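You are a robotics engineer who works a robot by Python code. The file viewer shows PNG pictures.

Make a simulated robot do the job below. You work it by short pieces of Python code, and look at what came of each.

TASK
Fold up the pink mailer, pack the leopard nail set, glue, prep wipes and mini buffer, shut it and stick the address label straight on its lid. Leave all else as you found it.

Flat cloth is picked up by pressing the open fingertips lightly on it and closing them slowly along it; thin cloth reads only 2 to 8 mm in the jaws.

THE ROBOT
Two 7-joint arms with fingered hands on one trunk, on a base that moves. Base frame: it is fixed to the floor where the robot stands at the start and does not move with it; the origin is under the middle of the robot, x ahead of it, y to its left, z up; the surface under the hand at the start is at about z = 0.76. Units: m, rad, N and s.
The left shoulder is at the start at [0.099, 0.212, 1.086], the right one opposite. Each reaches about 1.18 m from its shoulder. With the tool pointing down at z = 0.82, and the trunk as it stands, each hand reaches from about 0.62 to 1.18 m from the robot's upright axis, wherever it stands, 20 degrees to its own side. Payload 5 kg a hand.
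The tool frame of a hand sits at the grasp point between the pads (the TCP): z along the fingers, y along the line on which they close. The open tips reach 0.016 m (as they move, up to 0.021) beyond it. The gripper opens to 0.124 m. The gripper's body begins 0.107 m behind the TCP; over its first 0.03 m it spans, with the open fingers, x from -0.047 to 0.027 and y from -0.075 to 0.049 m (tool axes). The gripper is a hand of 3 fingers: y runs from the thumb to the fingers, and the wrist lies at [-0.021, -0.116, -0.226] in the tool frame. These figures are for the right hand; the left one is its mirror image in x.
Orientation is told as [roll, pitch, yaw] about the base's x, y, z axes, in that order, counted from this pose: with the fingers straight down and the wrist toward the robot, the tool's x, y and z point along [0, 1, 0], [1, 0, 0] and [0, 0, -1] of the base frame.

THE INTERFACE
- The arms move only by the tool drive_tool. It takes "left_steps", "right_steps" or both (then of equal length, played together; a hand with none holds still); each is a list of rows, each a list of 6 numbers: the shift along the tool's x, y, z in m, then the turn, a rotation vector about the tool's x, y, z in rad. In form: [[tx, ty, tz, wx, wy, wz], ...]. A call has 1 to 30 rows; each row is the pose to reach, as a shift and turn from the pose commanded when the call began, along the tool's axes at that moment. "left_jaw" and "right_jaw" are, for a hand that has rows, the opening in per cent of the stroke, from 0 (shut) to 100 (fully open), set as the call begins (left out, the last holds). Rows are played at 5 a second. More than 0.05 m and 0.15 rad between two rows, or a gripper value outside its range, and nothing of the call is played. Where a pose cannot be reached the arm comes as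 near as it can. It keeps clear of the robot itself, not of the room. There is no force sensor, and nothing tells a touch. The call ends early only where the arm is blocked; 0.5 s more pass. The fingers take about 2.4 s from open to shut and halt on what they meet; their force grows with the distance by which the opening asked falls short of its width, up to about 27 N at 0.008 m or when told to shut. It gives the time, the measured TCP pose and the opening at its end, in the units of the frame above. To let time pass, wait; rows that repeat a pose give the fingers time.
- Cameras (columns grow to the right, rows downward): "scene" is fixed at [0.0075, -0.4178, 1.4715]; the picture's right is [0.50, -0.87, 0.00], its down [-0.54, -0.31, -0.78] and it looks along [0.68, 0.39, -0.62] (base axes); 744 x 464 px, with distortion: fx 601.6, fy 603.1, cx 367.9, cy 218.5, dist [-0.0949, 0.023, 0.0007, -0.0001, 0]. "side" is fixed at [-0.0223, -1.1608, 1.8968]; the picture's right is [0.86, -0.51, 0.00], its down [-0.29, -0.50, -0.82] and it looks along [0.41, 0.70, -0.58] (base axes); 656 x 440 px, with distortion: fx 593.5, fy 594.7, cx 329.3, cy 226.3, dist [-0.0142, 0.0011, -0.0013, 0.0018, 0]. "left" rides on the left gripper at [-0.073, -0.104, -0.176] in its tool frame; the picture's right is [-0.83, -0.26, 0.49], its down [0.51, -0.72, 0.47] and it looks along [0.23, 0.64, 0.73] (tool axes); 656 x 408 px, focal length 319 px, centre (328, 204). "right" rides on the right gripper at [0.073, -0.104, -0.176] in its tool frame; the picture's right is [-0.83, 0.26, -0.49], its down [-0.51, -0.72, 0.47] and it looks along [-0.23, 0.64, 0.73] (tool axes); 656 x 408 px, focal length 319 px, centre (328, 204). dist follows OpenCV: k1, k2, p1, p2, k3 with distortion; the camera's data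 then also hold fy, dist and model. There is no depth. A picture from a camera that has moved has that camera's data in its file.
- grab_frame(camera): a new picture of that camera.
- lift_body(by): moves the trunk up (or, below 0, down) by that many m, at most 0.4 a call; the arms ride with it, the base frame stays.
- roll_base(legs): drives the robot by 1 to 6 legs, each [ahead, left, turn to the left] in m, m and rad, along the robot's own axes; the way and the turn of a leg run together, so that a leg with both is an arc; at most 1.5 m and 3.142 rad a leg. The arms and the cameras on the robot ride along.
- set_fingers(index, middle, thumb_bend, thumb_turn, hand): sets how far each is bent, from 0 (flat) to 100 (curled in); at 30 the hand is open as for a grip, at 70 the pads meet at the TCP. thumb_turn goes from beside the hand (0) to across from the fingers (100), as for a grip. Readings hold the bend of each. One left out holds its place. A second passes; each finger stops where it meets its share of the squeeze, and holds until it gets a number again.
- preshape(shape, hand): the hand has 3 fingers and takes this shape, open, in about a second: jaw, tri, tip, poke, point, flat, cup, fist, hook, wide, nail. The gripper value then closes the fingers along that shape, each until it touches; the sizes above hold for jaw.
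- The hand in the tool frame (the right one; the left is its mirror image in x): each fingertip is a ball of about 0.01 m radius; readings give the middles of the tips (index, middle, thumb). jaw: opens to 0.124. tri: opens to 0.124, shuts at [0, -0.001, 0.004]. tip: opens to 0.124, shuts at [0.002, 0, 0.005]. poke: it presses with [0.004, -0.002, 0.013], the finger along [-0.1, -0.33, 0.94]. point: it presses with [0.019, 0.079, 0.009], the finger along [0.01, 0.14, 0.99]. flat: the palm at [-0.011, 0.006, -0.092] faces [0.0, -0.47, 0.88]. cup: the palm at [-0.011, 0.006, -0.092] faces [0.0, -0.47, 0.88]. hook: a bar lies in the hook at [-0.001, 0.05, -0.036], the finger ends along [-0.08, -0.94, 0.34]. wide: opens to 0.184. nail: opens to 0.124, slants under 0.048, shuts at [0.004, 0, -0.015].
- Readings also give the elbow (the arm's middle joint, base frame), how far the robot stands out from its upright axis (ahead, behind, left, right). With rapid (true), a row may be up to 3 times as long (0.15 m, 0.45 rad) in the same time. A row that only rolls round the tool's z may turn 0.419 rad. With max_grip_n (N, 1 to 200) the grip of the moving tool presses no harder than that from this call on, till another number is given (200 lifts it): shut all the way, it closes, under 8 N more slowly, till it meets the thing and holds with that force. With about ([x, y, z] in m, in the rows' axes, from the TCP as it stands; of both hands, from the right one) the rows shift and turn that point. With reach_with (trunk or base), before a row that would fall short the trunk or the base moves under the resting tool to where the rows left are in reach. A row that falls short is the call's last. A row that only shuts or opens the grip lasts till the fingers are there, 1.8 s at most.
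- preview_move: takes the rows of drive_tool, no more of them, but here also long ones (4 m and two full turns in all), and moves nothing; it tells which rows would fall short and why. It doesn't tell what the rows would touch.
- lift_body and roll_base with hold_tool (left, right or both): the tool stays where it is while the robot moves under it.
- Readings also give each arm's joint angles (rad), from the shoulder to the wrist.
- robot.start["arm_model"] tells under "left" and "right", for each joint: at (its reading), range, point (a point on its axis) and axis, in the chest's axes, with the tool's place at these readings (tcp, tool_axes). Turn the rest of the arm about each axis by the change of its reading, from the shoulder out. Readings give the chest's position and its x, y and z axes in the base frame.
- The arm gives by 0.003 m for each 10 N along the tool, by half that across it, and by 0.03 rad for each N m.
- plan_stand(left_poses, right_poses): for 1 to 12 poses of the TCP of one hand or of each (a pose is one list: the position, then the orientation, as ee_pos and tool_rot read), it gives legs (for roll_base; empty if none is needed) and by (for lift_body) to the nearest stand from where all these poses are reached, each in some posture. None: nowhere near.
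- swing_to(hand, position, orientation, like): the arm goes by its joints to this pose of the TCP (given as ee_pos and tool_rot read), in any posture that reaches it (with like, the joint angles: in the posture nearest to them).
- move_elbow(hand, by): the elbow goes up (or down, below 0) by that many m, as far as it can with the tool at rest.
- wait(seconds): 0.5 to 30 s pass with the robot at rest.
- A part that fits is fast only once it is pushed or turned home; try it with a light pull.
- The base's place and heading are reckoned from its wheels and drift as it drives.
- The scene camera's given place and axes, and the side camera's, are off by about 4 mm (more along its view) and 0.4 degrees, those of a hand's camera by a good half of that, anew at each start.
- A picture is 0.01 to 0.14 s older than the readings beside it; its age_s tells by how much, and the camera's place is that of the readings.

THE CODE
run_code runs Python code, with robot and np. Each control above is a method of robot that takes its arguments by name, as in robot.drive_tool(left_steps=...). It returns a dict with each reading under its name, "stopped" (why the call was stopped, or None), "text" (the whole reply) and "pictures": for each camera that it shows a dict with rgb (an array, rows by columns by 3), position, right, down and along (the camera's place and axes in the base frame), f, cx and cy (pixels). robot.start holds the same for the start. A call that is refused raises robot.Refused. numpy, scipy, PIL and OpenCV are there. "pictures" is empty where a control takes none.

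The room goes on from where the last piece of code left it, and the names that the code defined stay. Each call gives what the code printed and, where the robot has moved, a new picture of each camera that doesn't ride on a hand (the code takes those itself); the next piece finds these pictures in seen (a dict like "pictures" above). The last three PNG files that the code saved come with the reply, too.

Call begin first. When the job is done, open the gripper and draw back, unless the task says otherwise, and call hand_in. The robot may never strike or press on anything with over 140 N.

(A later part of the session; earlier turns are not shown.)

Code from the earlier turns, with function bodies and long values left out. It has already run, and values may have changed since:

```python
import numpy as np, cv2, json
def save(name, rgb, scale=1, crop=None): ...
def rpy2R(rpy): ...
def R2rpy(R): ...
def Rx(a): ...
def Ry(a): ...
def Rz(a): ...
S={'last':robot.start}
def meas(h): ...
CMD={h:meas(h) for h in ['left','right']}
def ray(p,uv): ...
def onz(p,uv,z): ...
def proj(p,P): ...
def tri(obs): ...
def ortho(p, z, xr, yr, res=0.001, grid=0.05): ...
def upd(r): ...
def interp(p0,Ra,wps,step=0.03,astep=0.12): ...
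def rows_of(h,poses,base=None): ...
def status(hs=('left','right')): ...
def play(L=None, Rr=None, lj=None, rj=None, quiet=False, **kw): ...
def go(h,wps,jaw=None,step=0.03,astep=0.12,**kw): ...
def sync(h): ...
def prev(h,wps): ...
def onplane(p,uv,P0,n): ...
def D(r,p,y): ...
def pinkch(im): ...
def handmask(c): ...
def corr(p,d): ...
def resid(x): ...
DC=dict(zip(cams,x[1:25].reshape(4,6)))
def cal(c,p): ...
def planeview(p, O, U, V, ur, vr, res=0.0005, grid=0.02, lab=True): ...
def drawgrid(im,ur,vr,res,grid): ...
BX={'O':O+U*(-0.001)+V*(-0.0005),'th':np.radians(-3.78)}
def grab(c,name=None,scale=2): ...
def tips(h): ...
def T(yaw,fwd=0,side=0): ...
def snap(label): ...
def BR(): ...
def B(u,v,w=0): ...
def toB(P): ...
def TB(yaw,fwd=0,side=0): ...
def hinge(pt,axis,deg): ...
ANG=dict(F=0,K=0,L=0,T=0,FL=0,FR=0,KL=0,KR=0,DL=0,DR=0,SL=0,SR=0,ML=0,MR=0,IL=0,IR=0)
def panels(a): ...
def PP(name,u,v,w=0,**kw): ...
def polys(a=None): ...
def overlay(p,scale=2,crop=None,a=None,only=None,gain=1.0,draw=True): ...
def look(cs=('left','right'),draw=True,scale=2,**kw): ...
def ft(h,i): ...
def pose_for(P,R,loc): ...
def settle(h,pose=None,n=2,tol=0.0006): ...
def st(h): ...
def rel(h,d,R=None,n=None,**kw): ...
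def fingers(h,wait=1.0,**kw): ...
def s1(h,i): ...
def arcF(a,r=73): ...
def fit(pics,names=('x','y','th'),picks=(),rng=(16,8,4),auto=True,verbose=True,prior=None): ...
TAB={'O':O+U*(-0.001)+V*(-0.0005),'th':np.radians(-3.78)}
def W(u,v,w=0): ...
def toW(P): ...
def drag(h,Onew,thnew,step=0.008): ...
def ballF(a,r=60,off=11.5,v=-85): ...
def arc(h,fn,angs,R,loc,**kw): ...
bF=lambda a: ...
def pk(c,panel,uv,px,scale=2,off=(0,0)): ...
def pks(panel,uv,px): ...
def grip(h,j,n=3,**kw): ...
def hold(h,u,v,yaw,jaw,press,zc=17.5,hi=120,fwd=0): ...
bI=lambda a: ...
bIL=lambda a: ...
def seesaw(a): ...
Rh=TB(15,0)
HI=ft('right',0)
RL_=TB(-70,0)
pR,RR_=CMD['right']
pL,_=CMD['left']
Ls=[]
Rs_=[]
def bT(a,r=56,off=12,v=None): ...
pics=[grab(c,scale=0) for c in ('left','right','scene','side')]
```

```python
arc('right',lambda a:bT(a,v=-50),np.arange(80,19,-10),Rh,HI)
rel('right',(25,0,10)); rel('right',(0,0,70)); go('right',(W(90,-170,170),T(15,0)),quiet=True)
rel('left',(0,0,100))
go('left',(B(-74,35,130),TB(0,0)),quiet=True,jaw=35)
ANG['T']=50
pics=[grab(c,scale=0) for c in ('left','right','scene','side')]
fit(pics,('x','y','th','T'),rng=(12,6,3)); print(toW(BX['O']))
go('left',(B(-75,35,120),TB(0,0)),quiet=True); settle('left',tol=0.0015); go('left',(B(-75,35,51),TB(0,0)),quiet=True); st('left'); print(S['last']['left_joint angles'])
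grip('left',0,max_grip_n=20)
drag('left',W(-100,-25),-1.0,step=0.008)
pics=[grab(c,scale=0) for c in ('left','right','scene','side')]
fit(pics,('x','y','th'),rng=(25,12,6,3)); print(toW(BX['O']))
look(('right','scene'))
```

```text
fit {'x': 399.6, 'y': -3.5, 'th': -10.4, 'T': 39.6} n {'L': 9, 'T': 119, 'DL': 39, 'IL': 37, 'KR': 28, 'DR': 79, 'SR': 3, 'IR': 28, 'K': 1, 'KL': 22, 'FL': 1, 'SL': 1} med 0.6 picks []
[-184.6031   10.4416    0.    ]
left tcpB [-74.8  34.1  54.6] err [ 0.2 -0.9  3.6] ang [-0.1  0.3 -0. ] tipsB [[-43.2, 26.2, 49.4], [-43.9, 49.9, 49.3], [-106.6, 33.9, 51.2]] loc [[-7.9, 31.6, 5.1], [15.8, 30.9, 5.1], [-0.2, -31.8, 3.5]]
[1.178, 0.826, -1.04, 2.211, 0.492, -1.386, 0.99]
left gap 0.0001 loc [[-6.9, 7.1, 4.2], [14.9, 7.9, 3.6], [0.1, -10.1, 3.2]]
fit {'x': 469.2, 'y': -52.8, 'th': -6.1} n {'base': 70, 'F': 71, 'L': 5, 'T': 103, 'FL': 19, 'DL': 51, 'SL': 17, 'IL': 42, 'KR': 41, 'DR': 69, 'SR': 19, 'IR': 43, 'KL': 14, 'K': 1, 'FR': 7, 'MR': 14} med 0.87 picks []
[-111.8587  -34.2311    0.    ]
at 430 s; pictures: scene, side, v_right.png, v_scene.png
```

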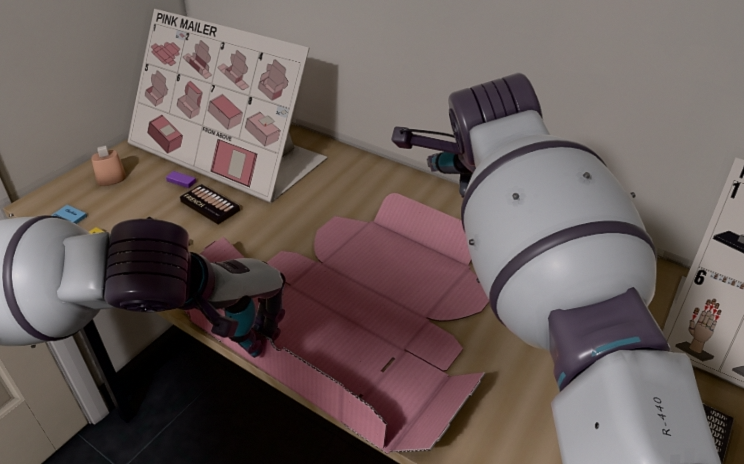

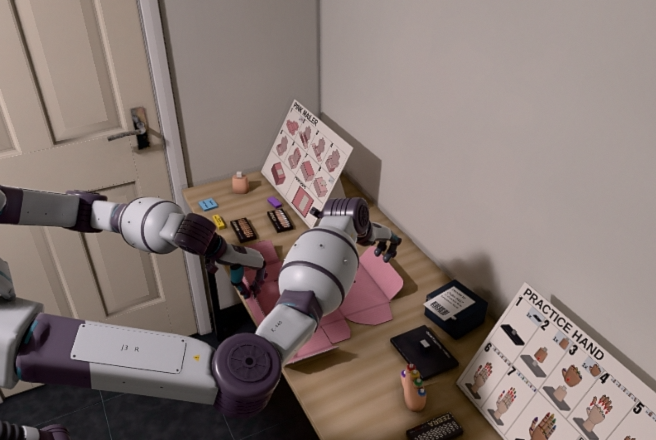

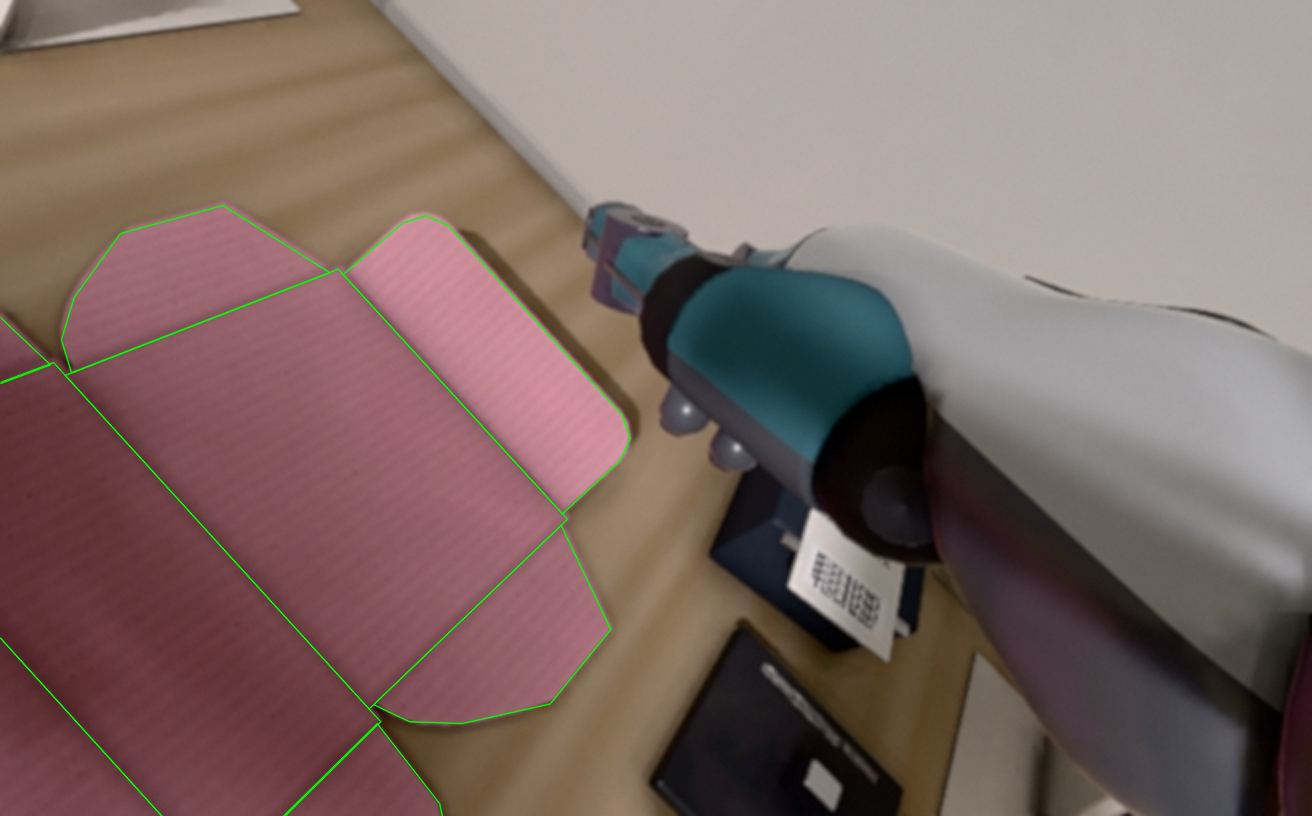

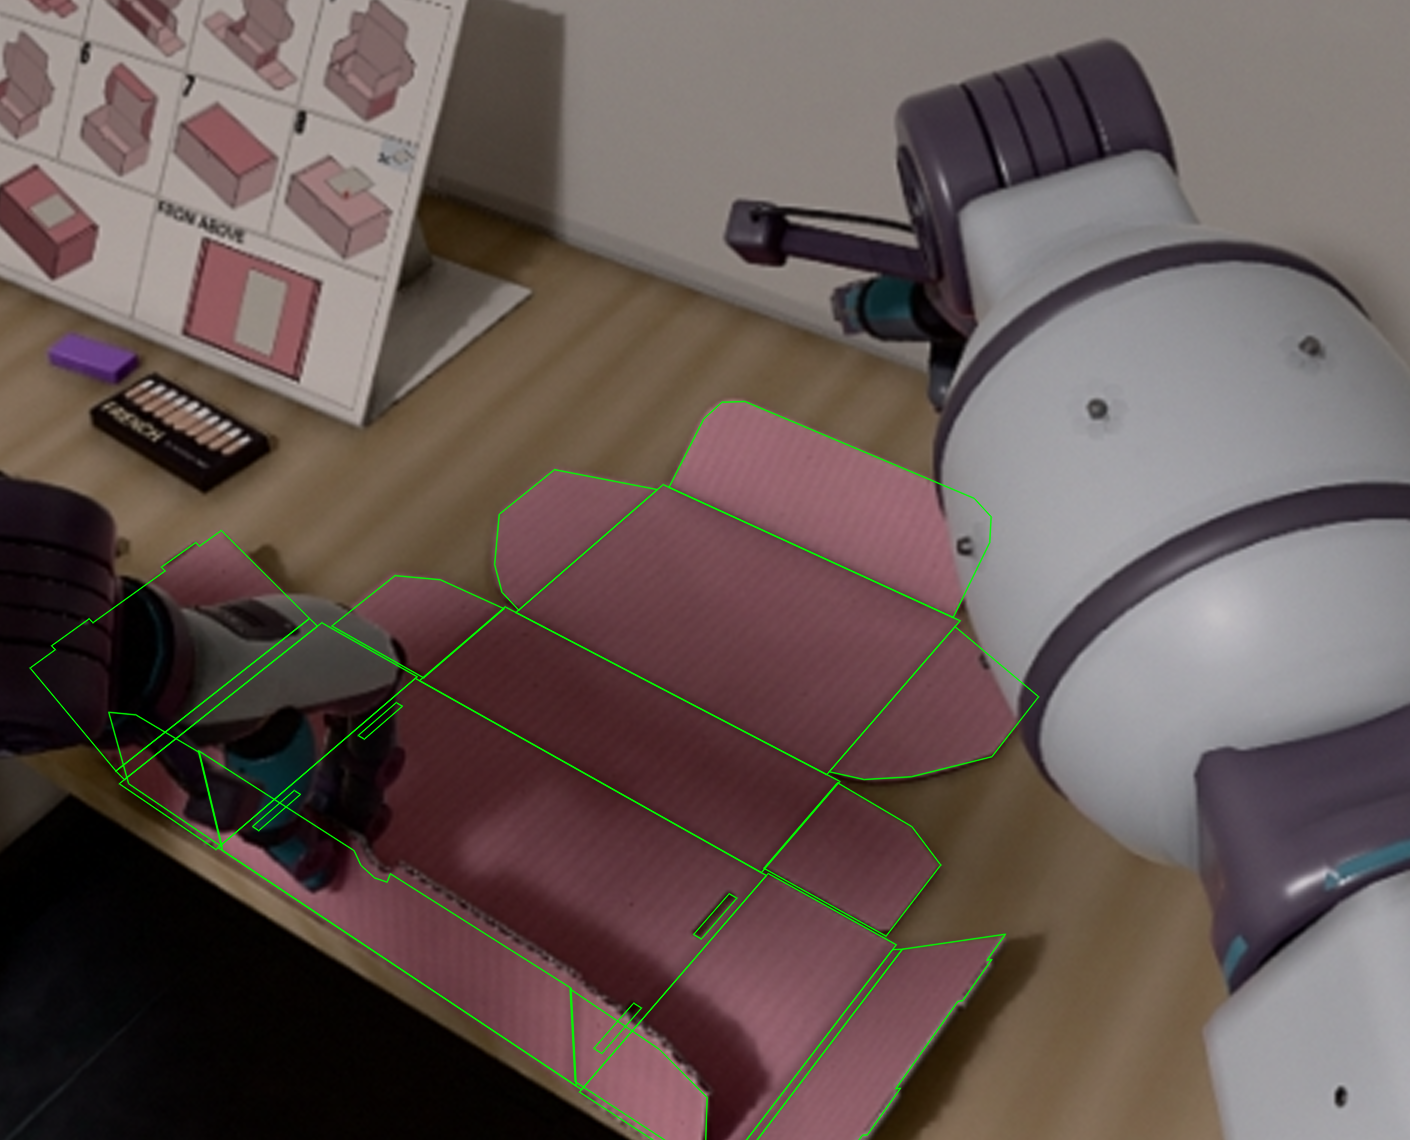

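```python
drag('left',W(-110,-15),4.0,step=0.005)
grip('left',40,max_grip_n=200); rel('left',(0,0,80))
go('left',(B(120,110,130),TB(-70,0)),quiet=True,jaw=92)
pics=[grab(c,scale=0) for c in ('left','right','scene','side')]
fit(pics,('x','y','th'),rng=(25,12,6,3)); fit(pics,('x','y','th','T'),rng=(6,3)); print(toW(BX['O']))
Rh=TB(15,0)
print(prev('right',pose_for(B(370,-45,25),Rh,HI)).split('\n')[0])
hold('left',196,75,-86,92,9,hi=90); print(S['last']['left_elbow'],S['last']['left_joint angles'])
look(('right','left'))
```

```text
left gap 0.0498 loc [[-9.5, 34.3, 4.8], [15.1, 35.1, 4.6], [-0.2, -35.1, 1.9]]
fit {'x': 471.9, 'y': -40.2, 'th': -2.2} n {'KL': 22, 'DL': 42, 'FR': 11, 'KR': 45, 'DR': 86, 'SR': 18, 'IR': 62, 'T': 85, 'base': 47, 'F': 48, 'K': 1, 'L': 2, 'FL': 16, 'SL': 12, 'IL': 58, 'MR': 15} med 0.93 picks []
fit {'x': 471.9, 'y': -40.3, 'th': -2.2, 'T': 43.1} n {'KL': 22, 'DL': 42, 'FR': 12, 'KR': 45, 'DR': 86, 'SR': 18, 'IR': 61, 'T': 90, 'base': 47, 'F': 48, 'K': 1, 'L': 2, 'FL': 16, 'SL': 12, 'IL': 58, 'MR': 14} med 0.93 picks []
[-110.0024  -21.4861    0.    ]
right hand would fall short: row 1 (row 1: the arm is stretched; short by 0.027 m and 0.0 rad; the last pose is in reach with the trunk moved by -0.05 m; with reach_with the robot looks for a place from which the rows are in reach)
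left tcpB [195.   76.2  30.7] err [-1.   1.2 22.2] ang [ 0.1 -0.1  0.1] tipsB [[191.2, 8.6, 25.8], [214.7, 9.9, 26.2], [190.8, 143.8, 26.8]] loc [[-8.5, 67.2, 4.8], [15.0, 67.6, 4.5], [0.6, -67.7, 4.0]]
[0.2547, 0.1496, 1.1227] [1.756, 0.059, -0.911, 0.178, 1.553, -1.358, -1.597]
at 444 s; pictures: scene, side, v_right.png, v_left.png
```

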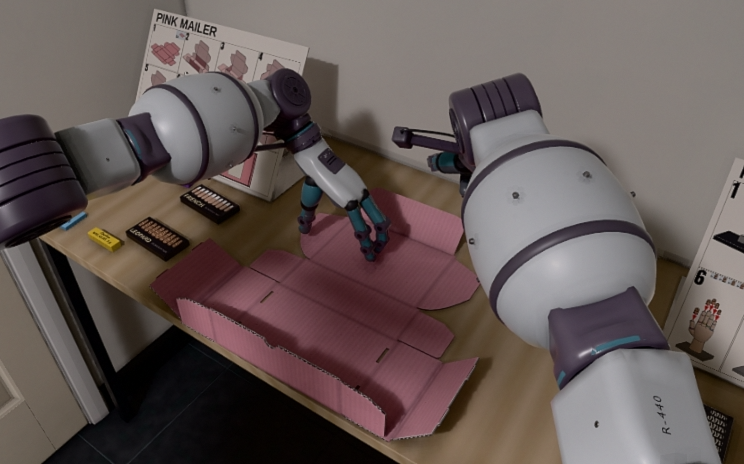

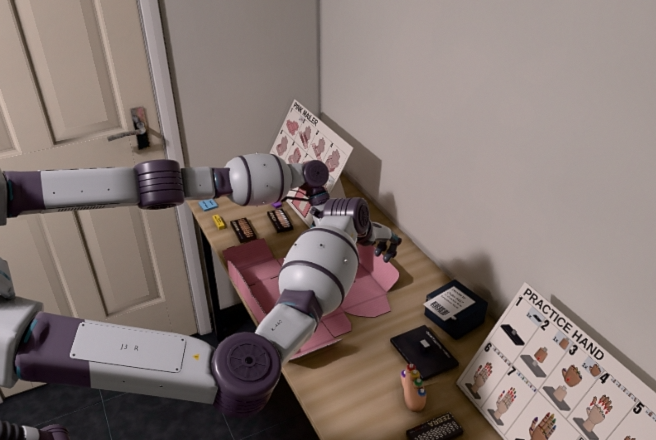

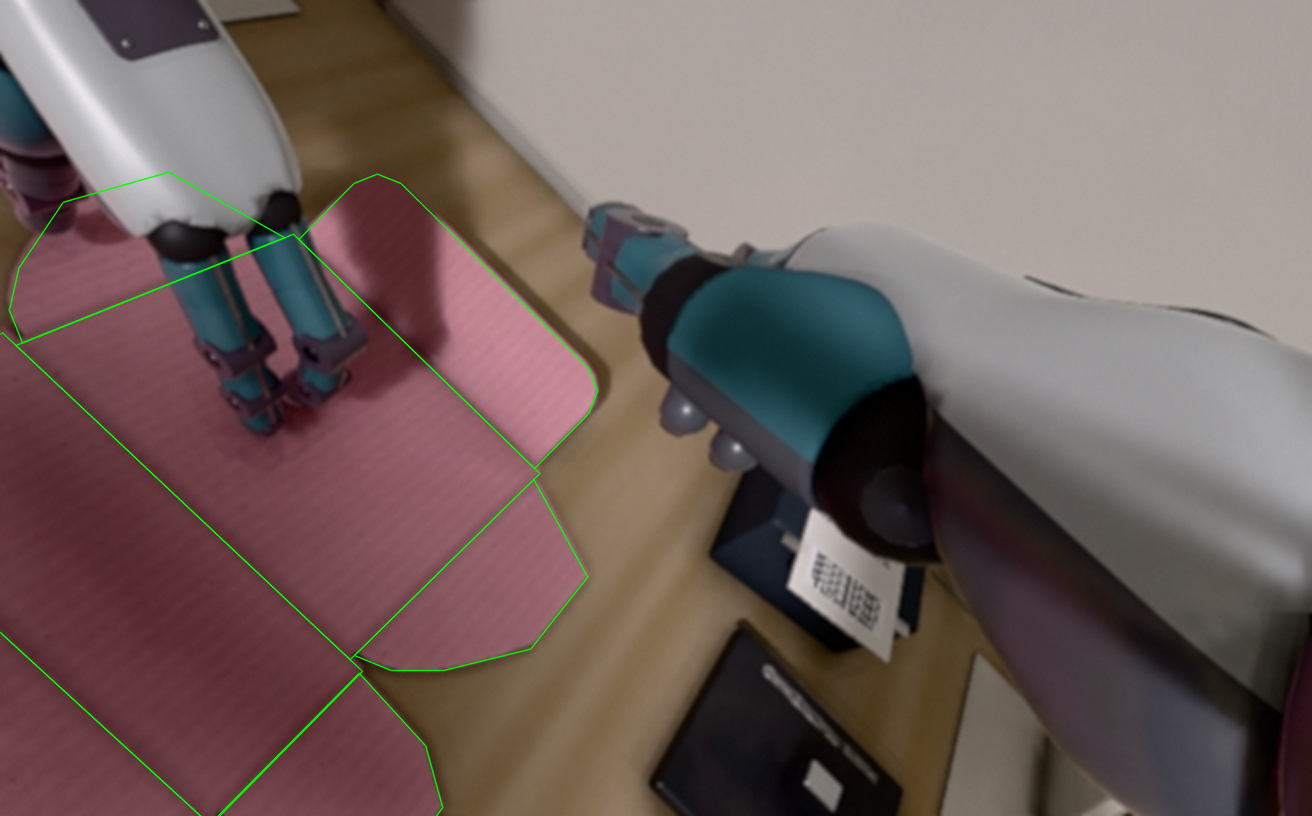

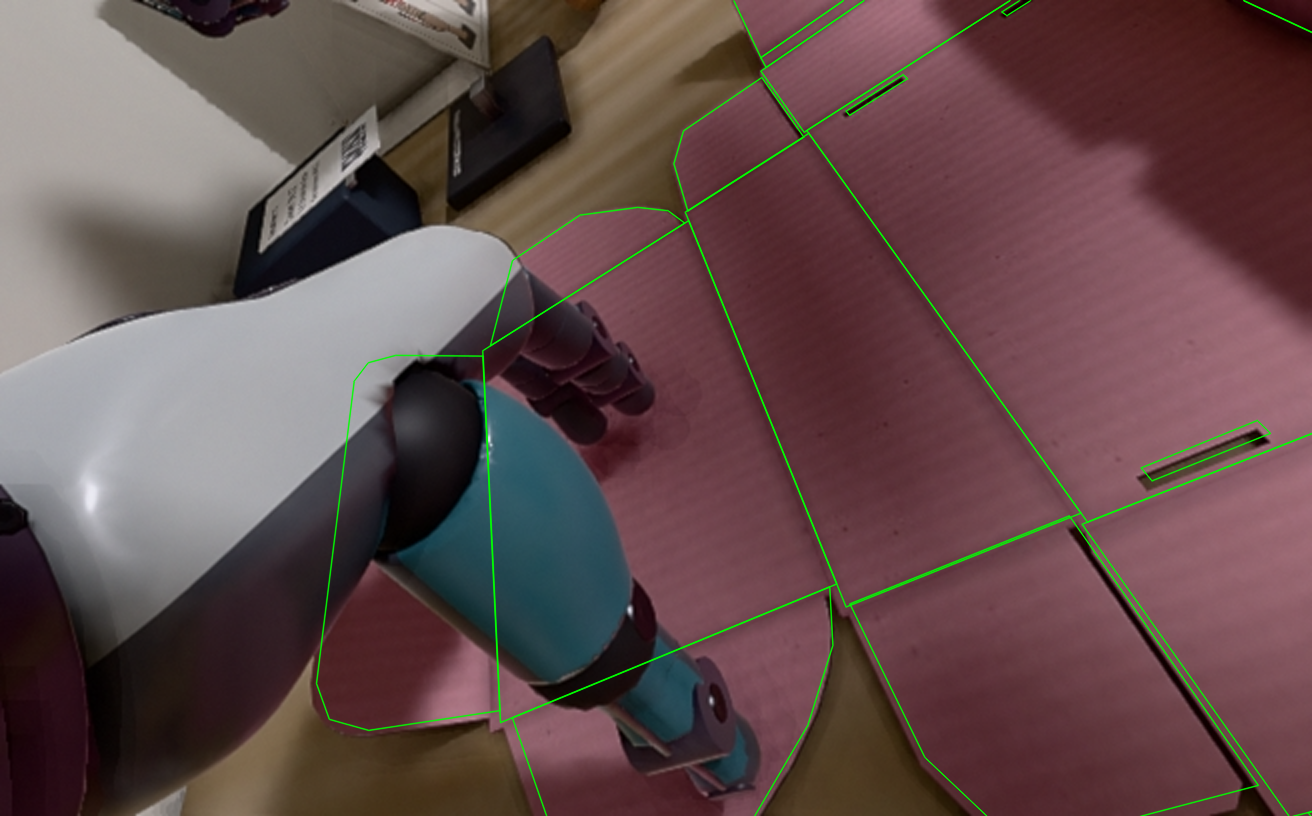

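```python
print(S['last']['text'][-600:])
_play=play
def play(L=None,Rr=None,lj=None,rj=None,quiet=False,**kw):
    n=max(len(L or []),len(Rr or []))
    if L: L=L+[L[-1]]*(n-len(L))
    if Rr: Rr=Rr+[Rr[-1]]*(n-len(Rr))
    for i in range(0,n,30):
        ok=_play(L[i:i+30] if L else None,Rr[i:i+30] if Rr else None,lj if i==0 else None,rj if i==0 else None,quiet=quiet or i+30<n,**kw)
        if not ok: return False
        t=S['last']['text']
        if 'short' in t:
            print('SHORT:',[l for l in t.split('\n') if 'short' in l])
            for h,x_ in (('left',L),('right',Rr)):
                if x_: st(h); sync(h)
            return False
    return True
sync('left')
go('left',(B(100,100,140),TB(-70,0)),quiet=True); go('right',(W(0,-190,170),T(15,0)),quiet=True)
def roll(legs):
    r=upd(robot.roll_base(legs=legs)); print(r['stopped'],r['robot x, y, heading']); sync('left'); sync('right')
roll([[0.11,0,0]])
upd(robot.wait(seconds=0.5))
pics=[grab(c,scale=0) for c in ('left','right','scene','side')]
for p in pics: fit([p],('x','y','th'),rng=(12,6,3))
fit(pics,('x','y','th'),rng=(12,6,3))
print(prev('right',pose_for(B(370,-45,25),Rh,HI)).split('\n')[0]); print(prev('left',(B(196,75,5),TB(-86))).split('\n')[0])
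```

```text
t_finger_gap: 0.04
right_shape: hook
right_bend: [59.0, 52.0, 77.0, 13.0]
right_fingertips: [[0.0124, 0.0423, -0.0203], [-0.0163, 0.0472, -0.0124], [0.0615, 0.0587, -0.0513]]
right_joint angles: [1.693, 0.559, -1.14, 1.325, 0.944, -1.136, 0.461]
right_elbow: [0.2, -0.5002, 1.1039]
left joints allow a turn about the tool's z of: [0.0, 0.0]
trunk travel left (down, up): [-0.43, 0.133]
robot x, y, heading: [-0.2812, -0.0654, 0.007]
stands out: [1.045, 0.26, 0.326, 0.532]
chest position: [-0.2253, -0.0668, 1.246]
chest axes: [[0.8879, 0.0062, -0.46], [-0.007, 1.0, -0.0001], [0.46, 0.0033, 0.8879]]
None [-0.1678, -0.0646, 0.001]
fit {'x': 473.5, 'y': -40.1, 'th': -2.6} n {'L': 1, 'T': 5, 'KL': 8, 'FR': 1, 'KR': 14, 'DR': 23, 'SR': 1, 'IR': 8} med 0.57 picks []
fit {'x': 474.0, 'y': -38.6, 'th': -2.5} n {'L': 2, 'T': 34, 'DL': 13, 'KR': 7, 'DR': 23} med 0.56 picks []
fit {'x': 470.4, 'y': -38.7, 'th': -2.6} n {'base': 28, 'F': 29, 'L': 2, 'T': 33, 'FL': 10, 'KL': 14, 'DL': 23, 'SL': 10, 'IL': 31, 'FR': 8, 'KR': 12, 'DR': 22, 'SR': 9, 'IR': 30} med 0.75 picks []
fit {'x': 468.8, 'y': -36.2, 'th': -3.3} n {'base': 28, 'F': 34, 'T': 17, 'FL': 12, 'KL': 13, 'SL': 4, 'IL': 24, 'FR': 10, 'DR': 17, 'SR': 7} med 0.37 picks []
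fit {'x': 471.2, 'y': -39.7, 'th': -2.3} n {'L': 7, 'T': 90, 'KL': 31, 'DL': 42, 'FR': 16, 'KR': 33, 'DR': 86, 'SR': 18, 'IR': 35, 'base': 56, 'F': 61, 'FL': 20, 'SL': 14, 'IL': 57} med 0.87 picks []
every row is in reach
every row is in reach
at 449 s; pictures: scene, side
```

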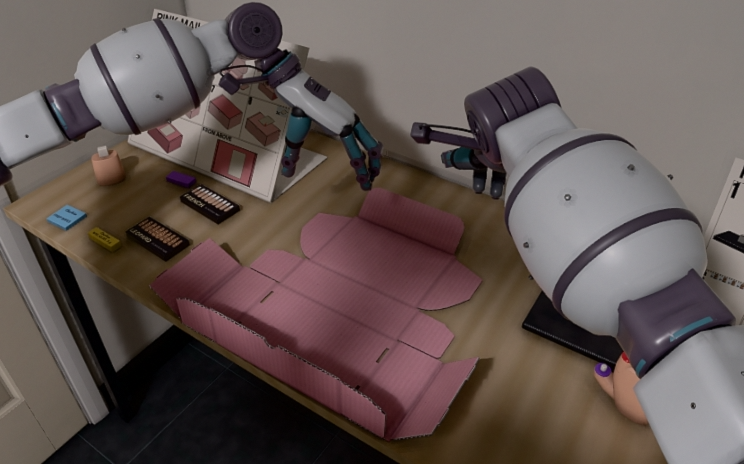

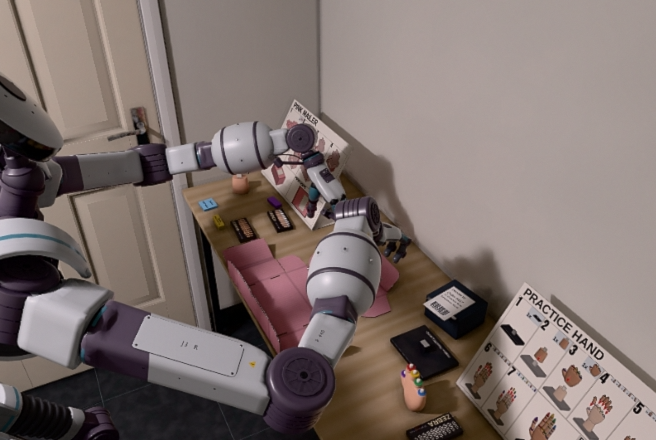

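```python
_play2=play
def play(L=None,Rr=None,lj=None,rj=None,quiet=False,**kw):
    ok=_play2(L,Rr,lj,rj,quiet,**kw)
    for h,x_ in (('left',L),('right',Rr)):
        if x_ and np.linalg.norm(meas(h)[0]-CMD[h][0])>0.015: print('WARN big error',h); st(h); ok=False
    return ok
FIX={'R':np.eye(3),'t':np.zeros(3)}
def cal(c,p):
    q=corr(p,DC[c]); q['cam']=c
    if c in('scene','side'):
        q['position']=FIX['R']@q['position']+FIX['t']
        for k in('right','down','along'): q[k]=FIX['R']@q[k]
    return q
def rereg(hp):
    fit([grab('scene',scale=0)],rng=(12,6,3)); Os,ts=BX['O'].copy(),BX['th']
    fit(hp,rng=(12,6,3)); Oh,thh=BX['O'].copy(),BX['th']
    dR=Rz(np.degrees(thh-ts)); dt=Oh-dR@Os
    FIX['R']=dR@FIX['R']; FIX['t']=dR@FIX['t']+dt; TAB['O']=dR@TAB['O']+dt; TAB['O'][2]=0.7608
    print('shift',(Oh-Os)*1000,np.degrees(thh-ts))
go('left',(B(90,170,150),TB(-45,0)),quiet=True); go('right',(B(130,-230,160),TB(35,0)),quiet=True)
upd(robot.wait(seconds=0.5))
hp=[grab(c,scale=0) for c in ('left','right')]
for p in hp: fit([p],rng=(8,4))
rereg(hp)
look(('left','right'))
```

```text
fit {'x': 473.3, 'y': -38.1, 'th': -2.5} n {'K': 1, 'L': 1, 'T': 18, 'KL': 13, 'DL': 8, 'SL': 1, 'IL': 4, 'KR': 14, 'DR': 24, 'SR': 1, 'IR': 5} med 0.33 picks []
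fit {'x': 471.3, 'y': -38.4, 'th': -1.9} n {'L': 3, 'T': 21, 'KL': 14, 'DL': 24, 'SL': 1, 'KR': 14, 'DR': 23, 'SR': 1, 'IR': 8} med 0.74 picks []
fit {'x': 470.3, 'y': -39.0, 'th': -2.5} n {'base': 28, 'F': 29, 'L': 2, 'T': 29, 'FL': 9, 'KL': 13, 'DL': 22, 'SL': 10, 'IL': 31, 'FR': 7, 'KR': 12, 'DR': 23, 'SR': 10, 'IR': 30} med 0.7 picks []
fit {'x': 472.3, 'y': -38.2, 'th': -2.2} n {'K': 1, 'L': 3, 'T': 36, 'KL': 28, 'DL': 32, 'SL': 2, 'IL': 5, 'KR': 27, 'DR': 47, 'SR': 2, 'IR': 14} med 0.81 picks []
shift [1.9841 0.7453 0.    ] 0.3037878168453448
at 453 s; pictures: scene, side, v_left.png, v_right.png
```

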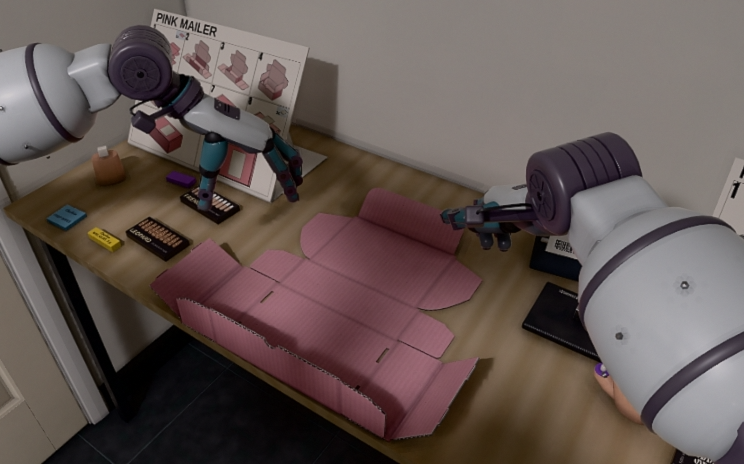

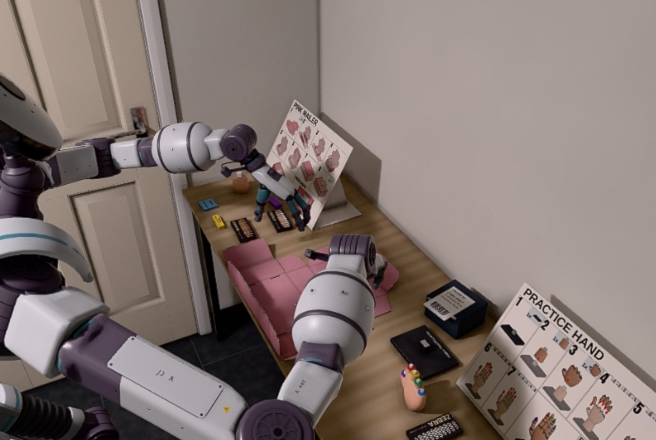

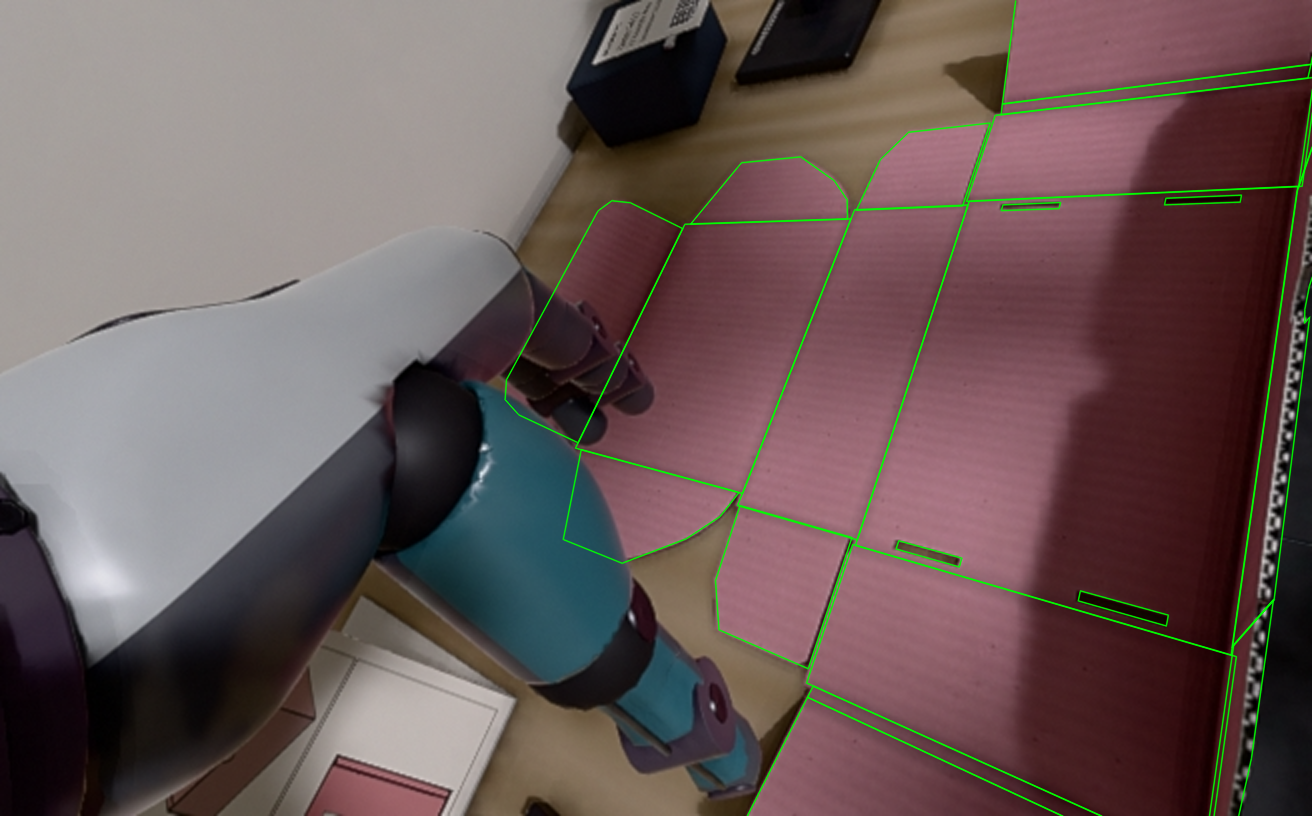

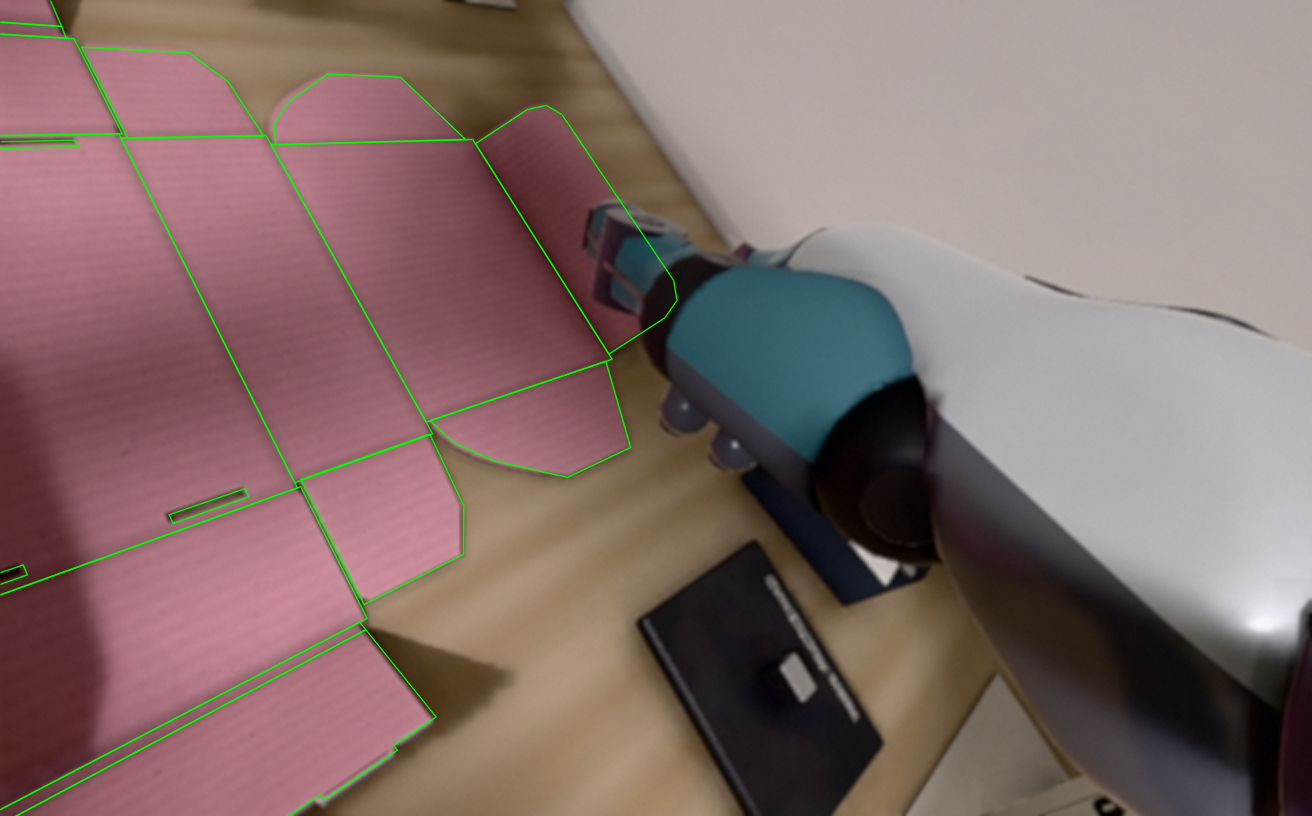

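```python
Rh=TB(15,0); HI=ft('right',0)
go('right',[pose_for(B(375,-45,110),Rh,HI),pose_for(B(375,-45,30),Rh,HI)],quiet=True); settle('right',tol=0.0015); s1('right',0)
hold('left',196,75,-84,92,9,hi=70)
bT2=lambda a: bT(a,r=59 if a<80 else 57,v=-45)
arc('right',bT2,np.arange(40,125,7),Rh,HI); s1('right',0)
ANG['T']=115
pics=[grab(c,scale=0) for c in ('left','right','scene','side')]
fit(pics,('x','y','th'),rng=(12,6,3)); print(toW(BX['O'])); st('left')
look(('right','left'))
```

```text
right cmd tip [375. -45.  30.] tip [375.  -45.4  29.9] err [ 0.1 -0.5 -0.1] loc [ 12.4  42.3 -20.3]
left tcpB [195.3  74.   15.8] err [-0.7 -1.   7.3] ang [-1.1 -0.2  0.2] tipsB [[194.1, 6.2, 12.3], [216.7, 10.0, 13.1], [187.5, 140.9, 11.5]] loc [[-8.5, 67.2, 4.8], [14.4, 65.9, 4.0], [-0.6, -67.4, 3.0]]
right cmd tip [268.8 -46.8  54.9] tip [268.1 -46.8  57.7] err [-0.6 -0.   2.6] loc [ 10.7  41.6 -21.2]
fit {'x': 471.9, 'y': -38.0, 'th': -2.6} n {'L': 17, 'T': 19, 'KL': 29, 'KR': 30, 'DR': 52, 'IR': 30, 'DL': 11, 'base': 54, 'F': 62, 'FL': 18, 'SL': 14, 'IL': 57, 'FR': 12, 'SR': 11} med 0.68 picks []
[-111.9984  -20.6663    0.    ]
left tcpB [195.9  76.   15.7] err [-0.   0.   7.2] ang [-1.1 -0.2 -0.1] tipsB [[194.8, 8.1, 12.2], [218.9, 10.9, 12.2], [188.1, 142.8, 11.4]] loc [[-8.5, 67.2, 4.8], [15.8, 67.1, 4.9], [-0.6, -67.4, 3.0]]
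at 467 s; pictures: scene, side, v_right.png, v_left.png
```

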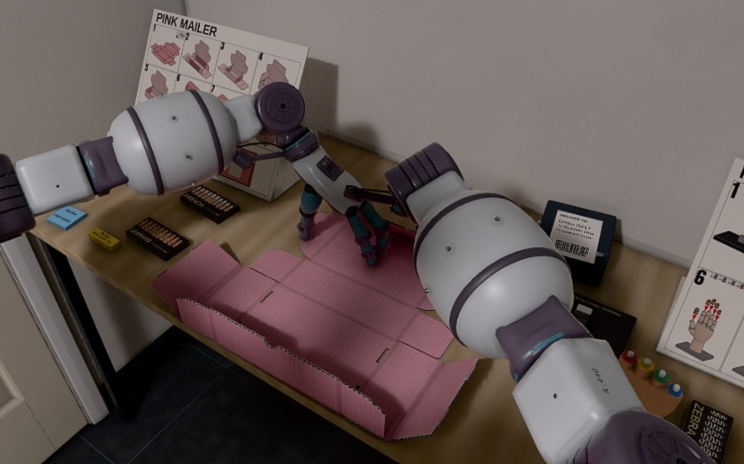

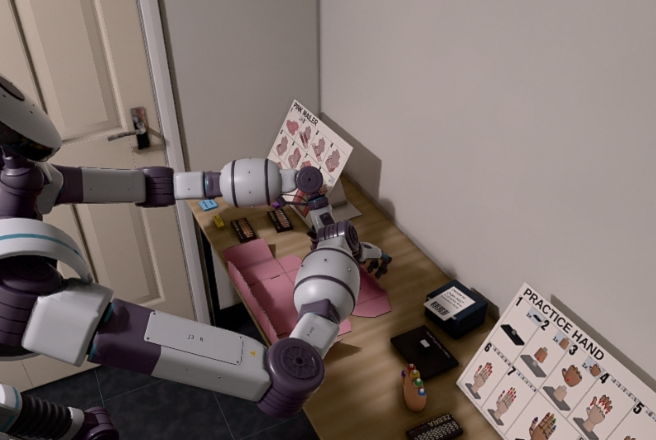

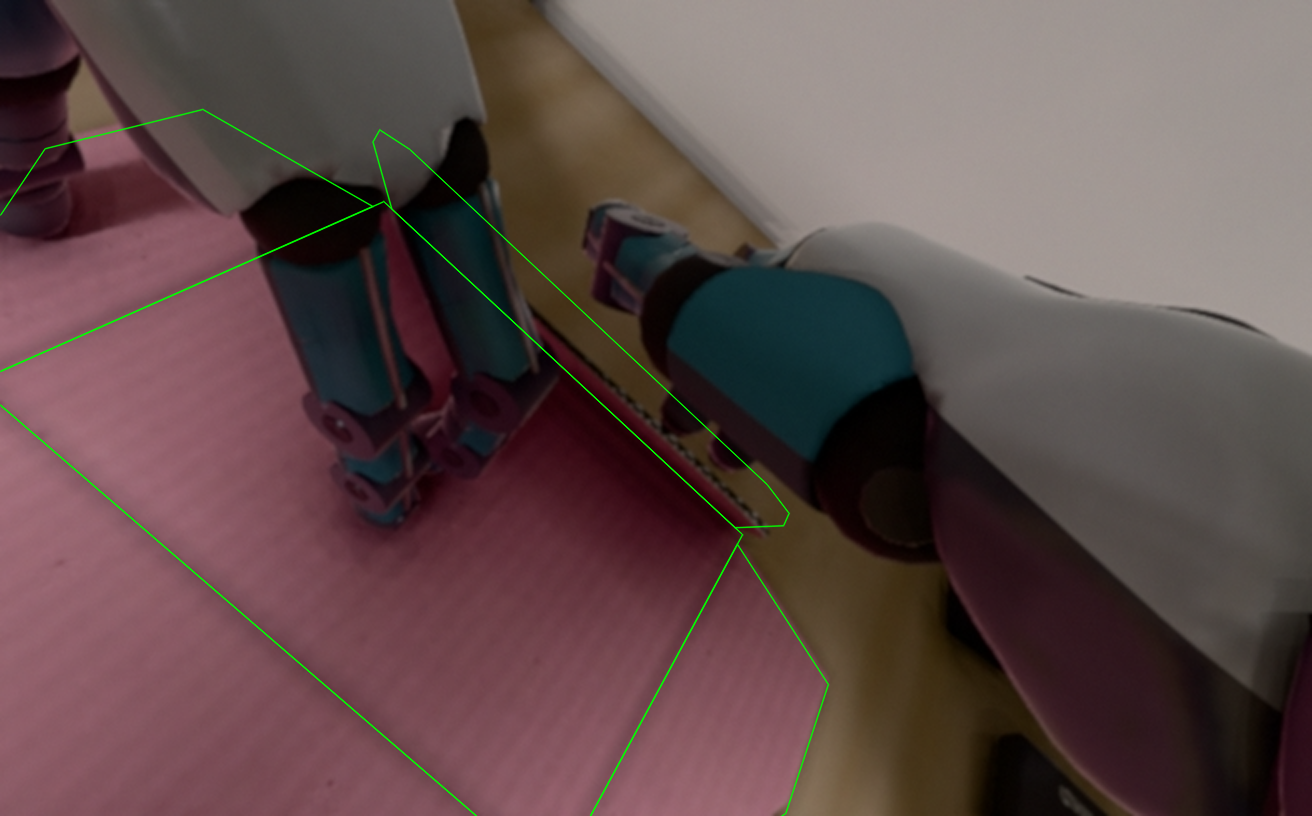

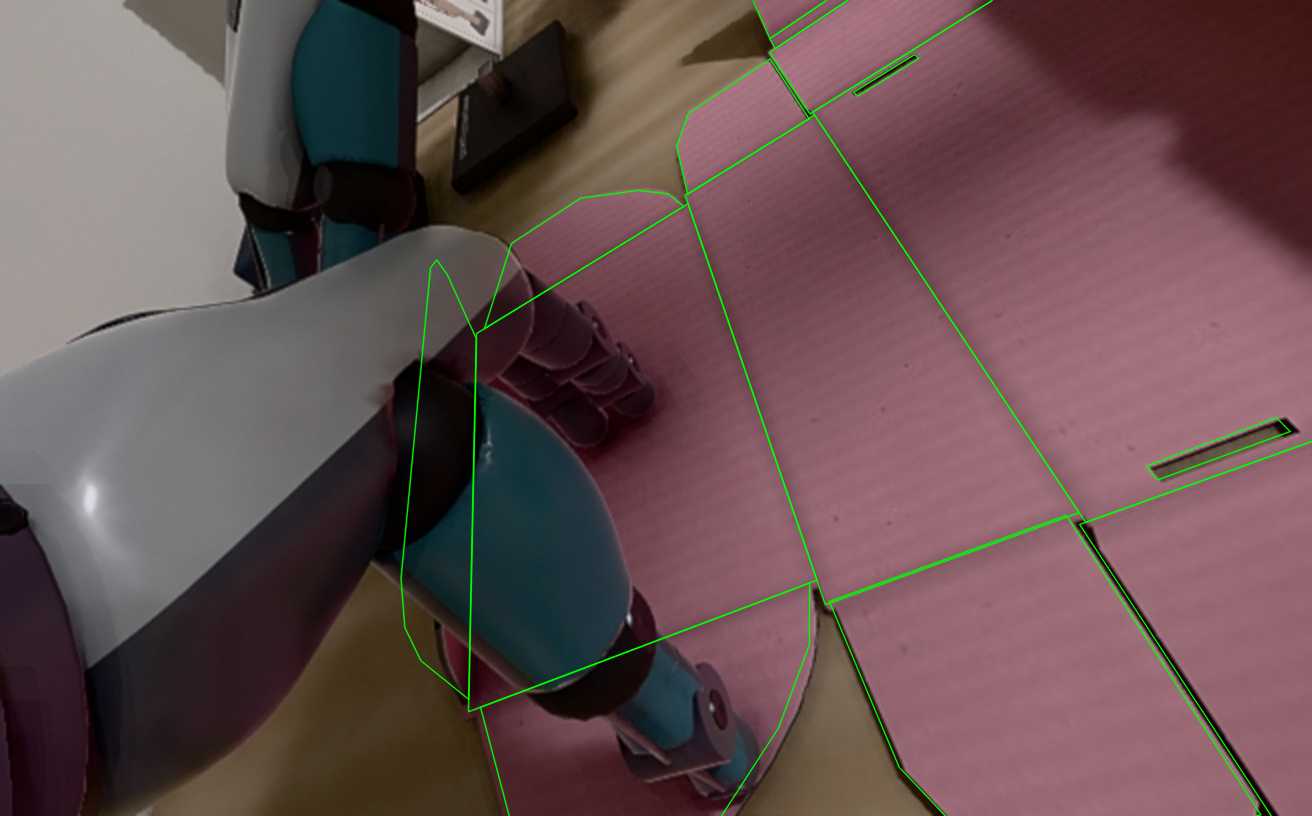

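```python
pics=[grab(c,scale=0) for c in ('right',)]
fit([],('T',),picks=[pk('right','T',(359,-80),(748,508))],auto=False)
arc('right',bT2,np.arange(115,49,-10),Rh,HI)
ANG['T']=80
ims=[]
for w_ in (0.5,10,20):
    upd(robot.wait(seconds=w_))
    pics=[grab(c,scale=0) for c in ('right',)]
    fit(pics,('T',),rng=(16,8,4)); ims.append(overlay(pics[0],2,(200,50,450,350)))
save('z.png',np.hstack(ims))
```

```text
fit {'T': 123.8} n {} med 0.41 picks [-0.1 -0.1]
fit {'T': 81.1} n {'L': 2, 'T': 24, 'DL': 1, 'DR': 6} med 0.65 picks []
fit {'T': 81.0} n {'L': 2, 'T': 22, 'DL': 1, 'DR': 6} med 0.55 picks []
fit {'T': 81.0} n {'L': 2, 'T': 23, 'DL': 1, 'DR': 6} med 0.61 picks []
at 500 s; pictures: scene, side, z.png
```

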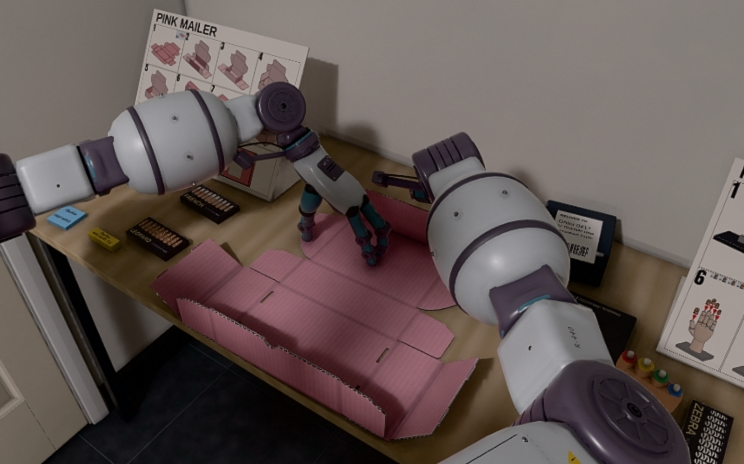

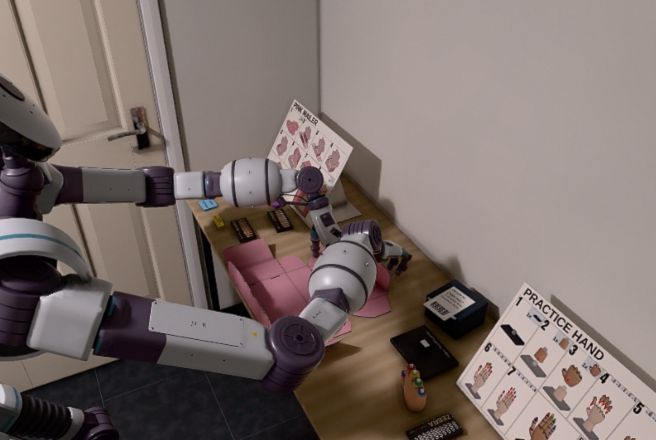

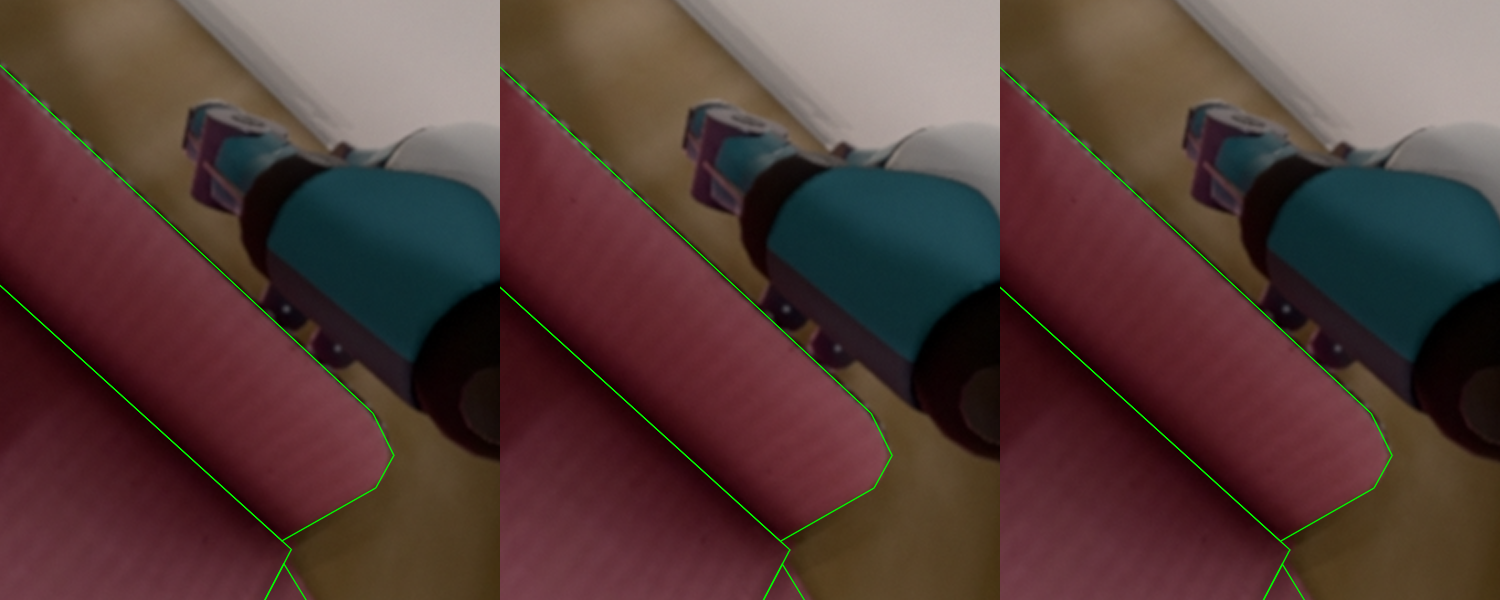

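```python
arc('right',bT2,np.arange(61,125,7),Rh,HI); s1('right',0)
upd(robot.wait(seconds=30))
ANG['T']=124; p=grab('right',scale=0); i1=overlay(p,2,(200,50,450,350))
arc('right',bT2,np.arange(115,49,-10),Rh,HI)
upd(robot.wait(seconds=1)); ANG['T']=81
pics=[grab(c,scale=0) for c in ('right','left','scene')]
fit(pics,('x','y','th'),rng=(8,4)); fit(pics[:1],('T',),rng=(16,8,4)); save('z.png',np.hstack([i1,overlay(pics[0],2,(200,50,450,350))]))
```

```text
right cmd tip [269.8 -46.1  54. ] tip [272.  -46.7  54.5] err [ 2.2 -0.4  0.3] loc [ 11.1  42.7 -20.3]
fit {'x': 472.5, 'y': -38.5, 'th': -2.6} n {'L': 2, 'T': 5, 'DL': 17, 'DR': 27, 'KL': 19, 'KR': 25, 'IR': 28, 'base': 28, 'F': 29, 'FL': 10, 'SL': 10, 'IL': 32, 'FR': 8, 'SR': 10} med 0.83 picks []
fit {'T': 101.7} n {'L': 2, 'T': 12, 'DL': 1, 'DR': 6} med 2.13 picks []
at 536 s; pictures: scene, side, z.png
```

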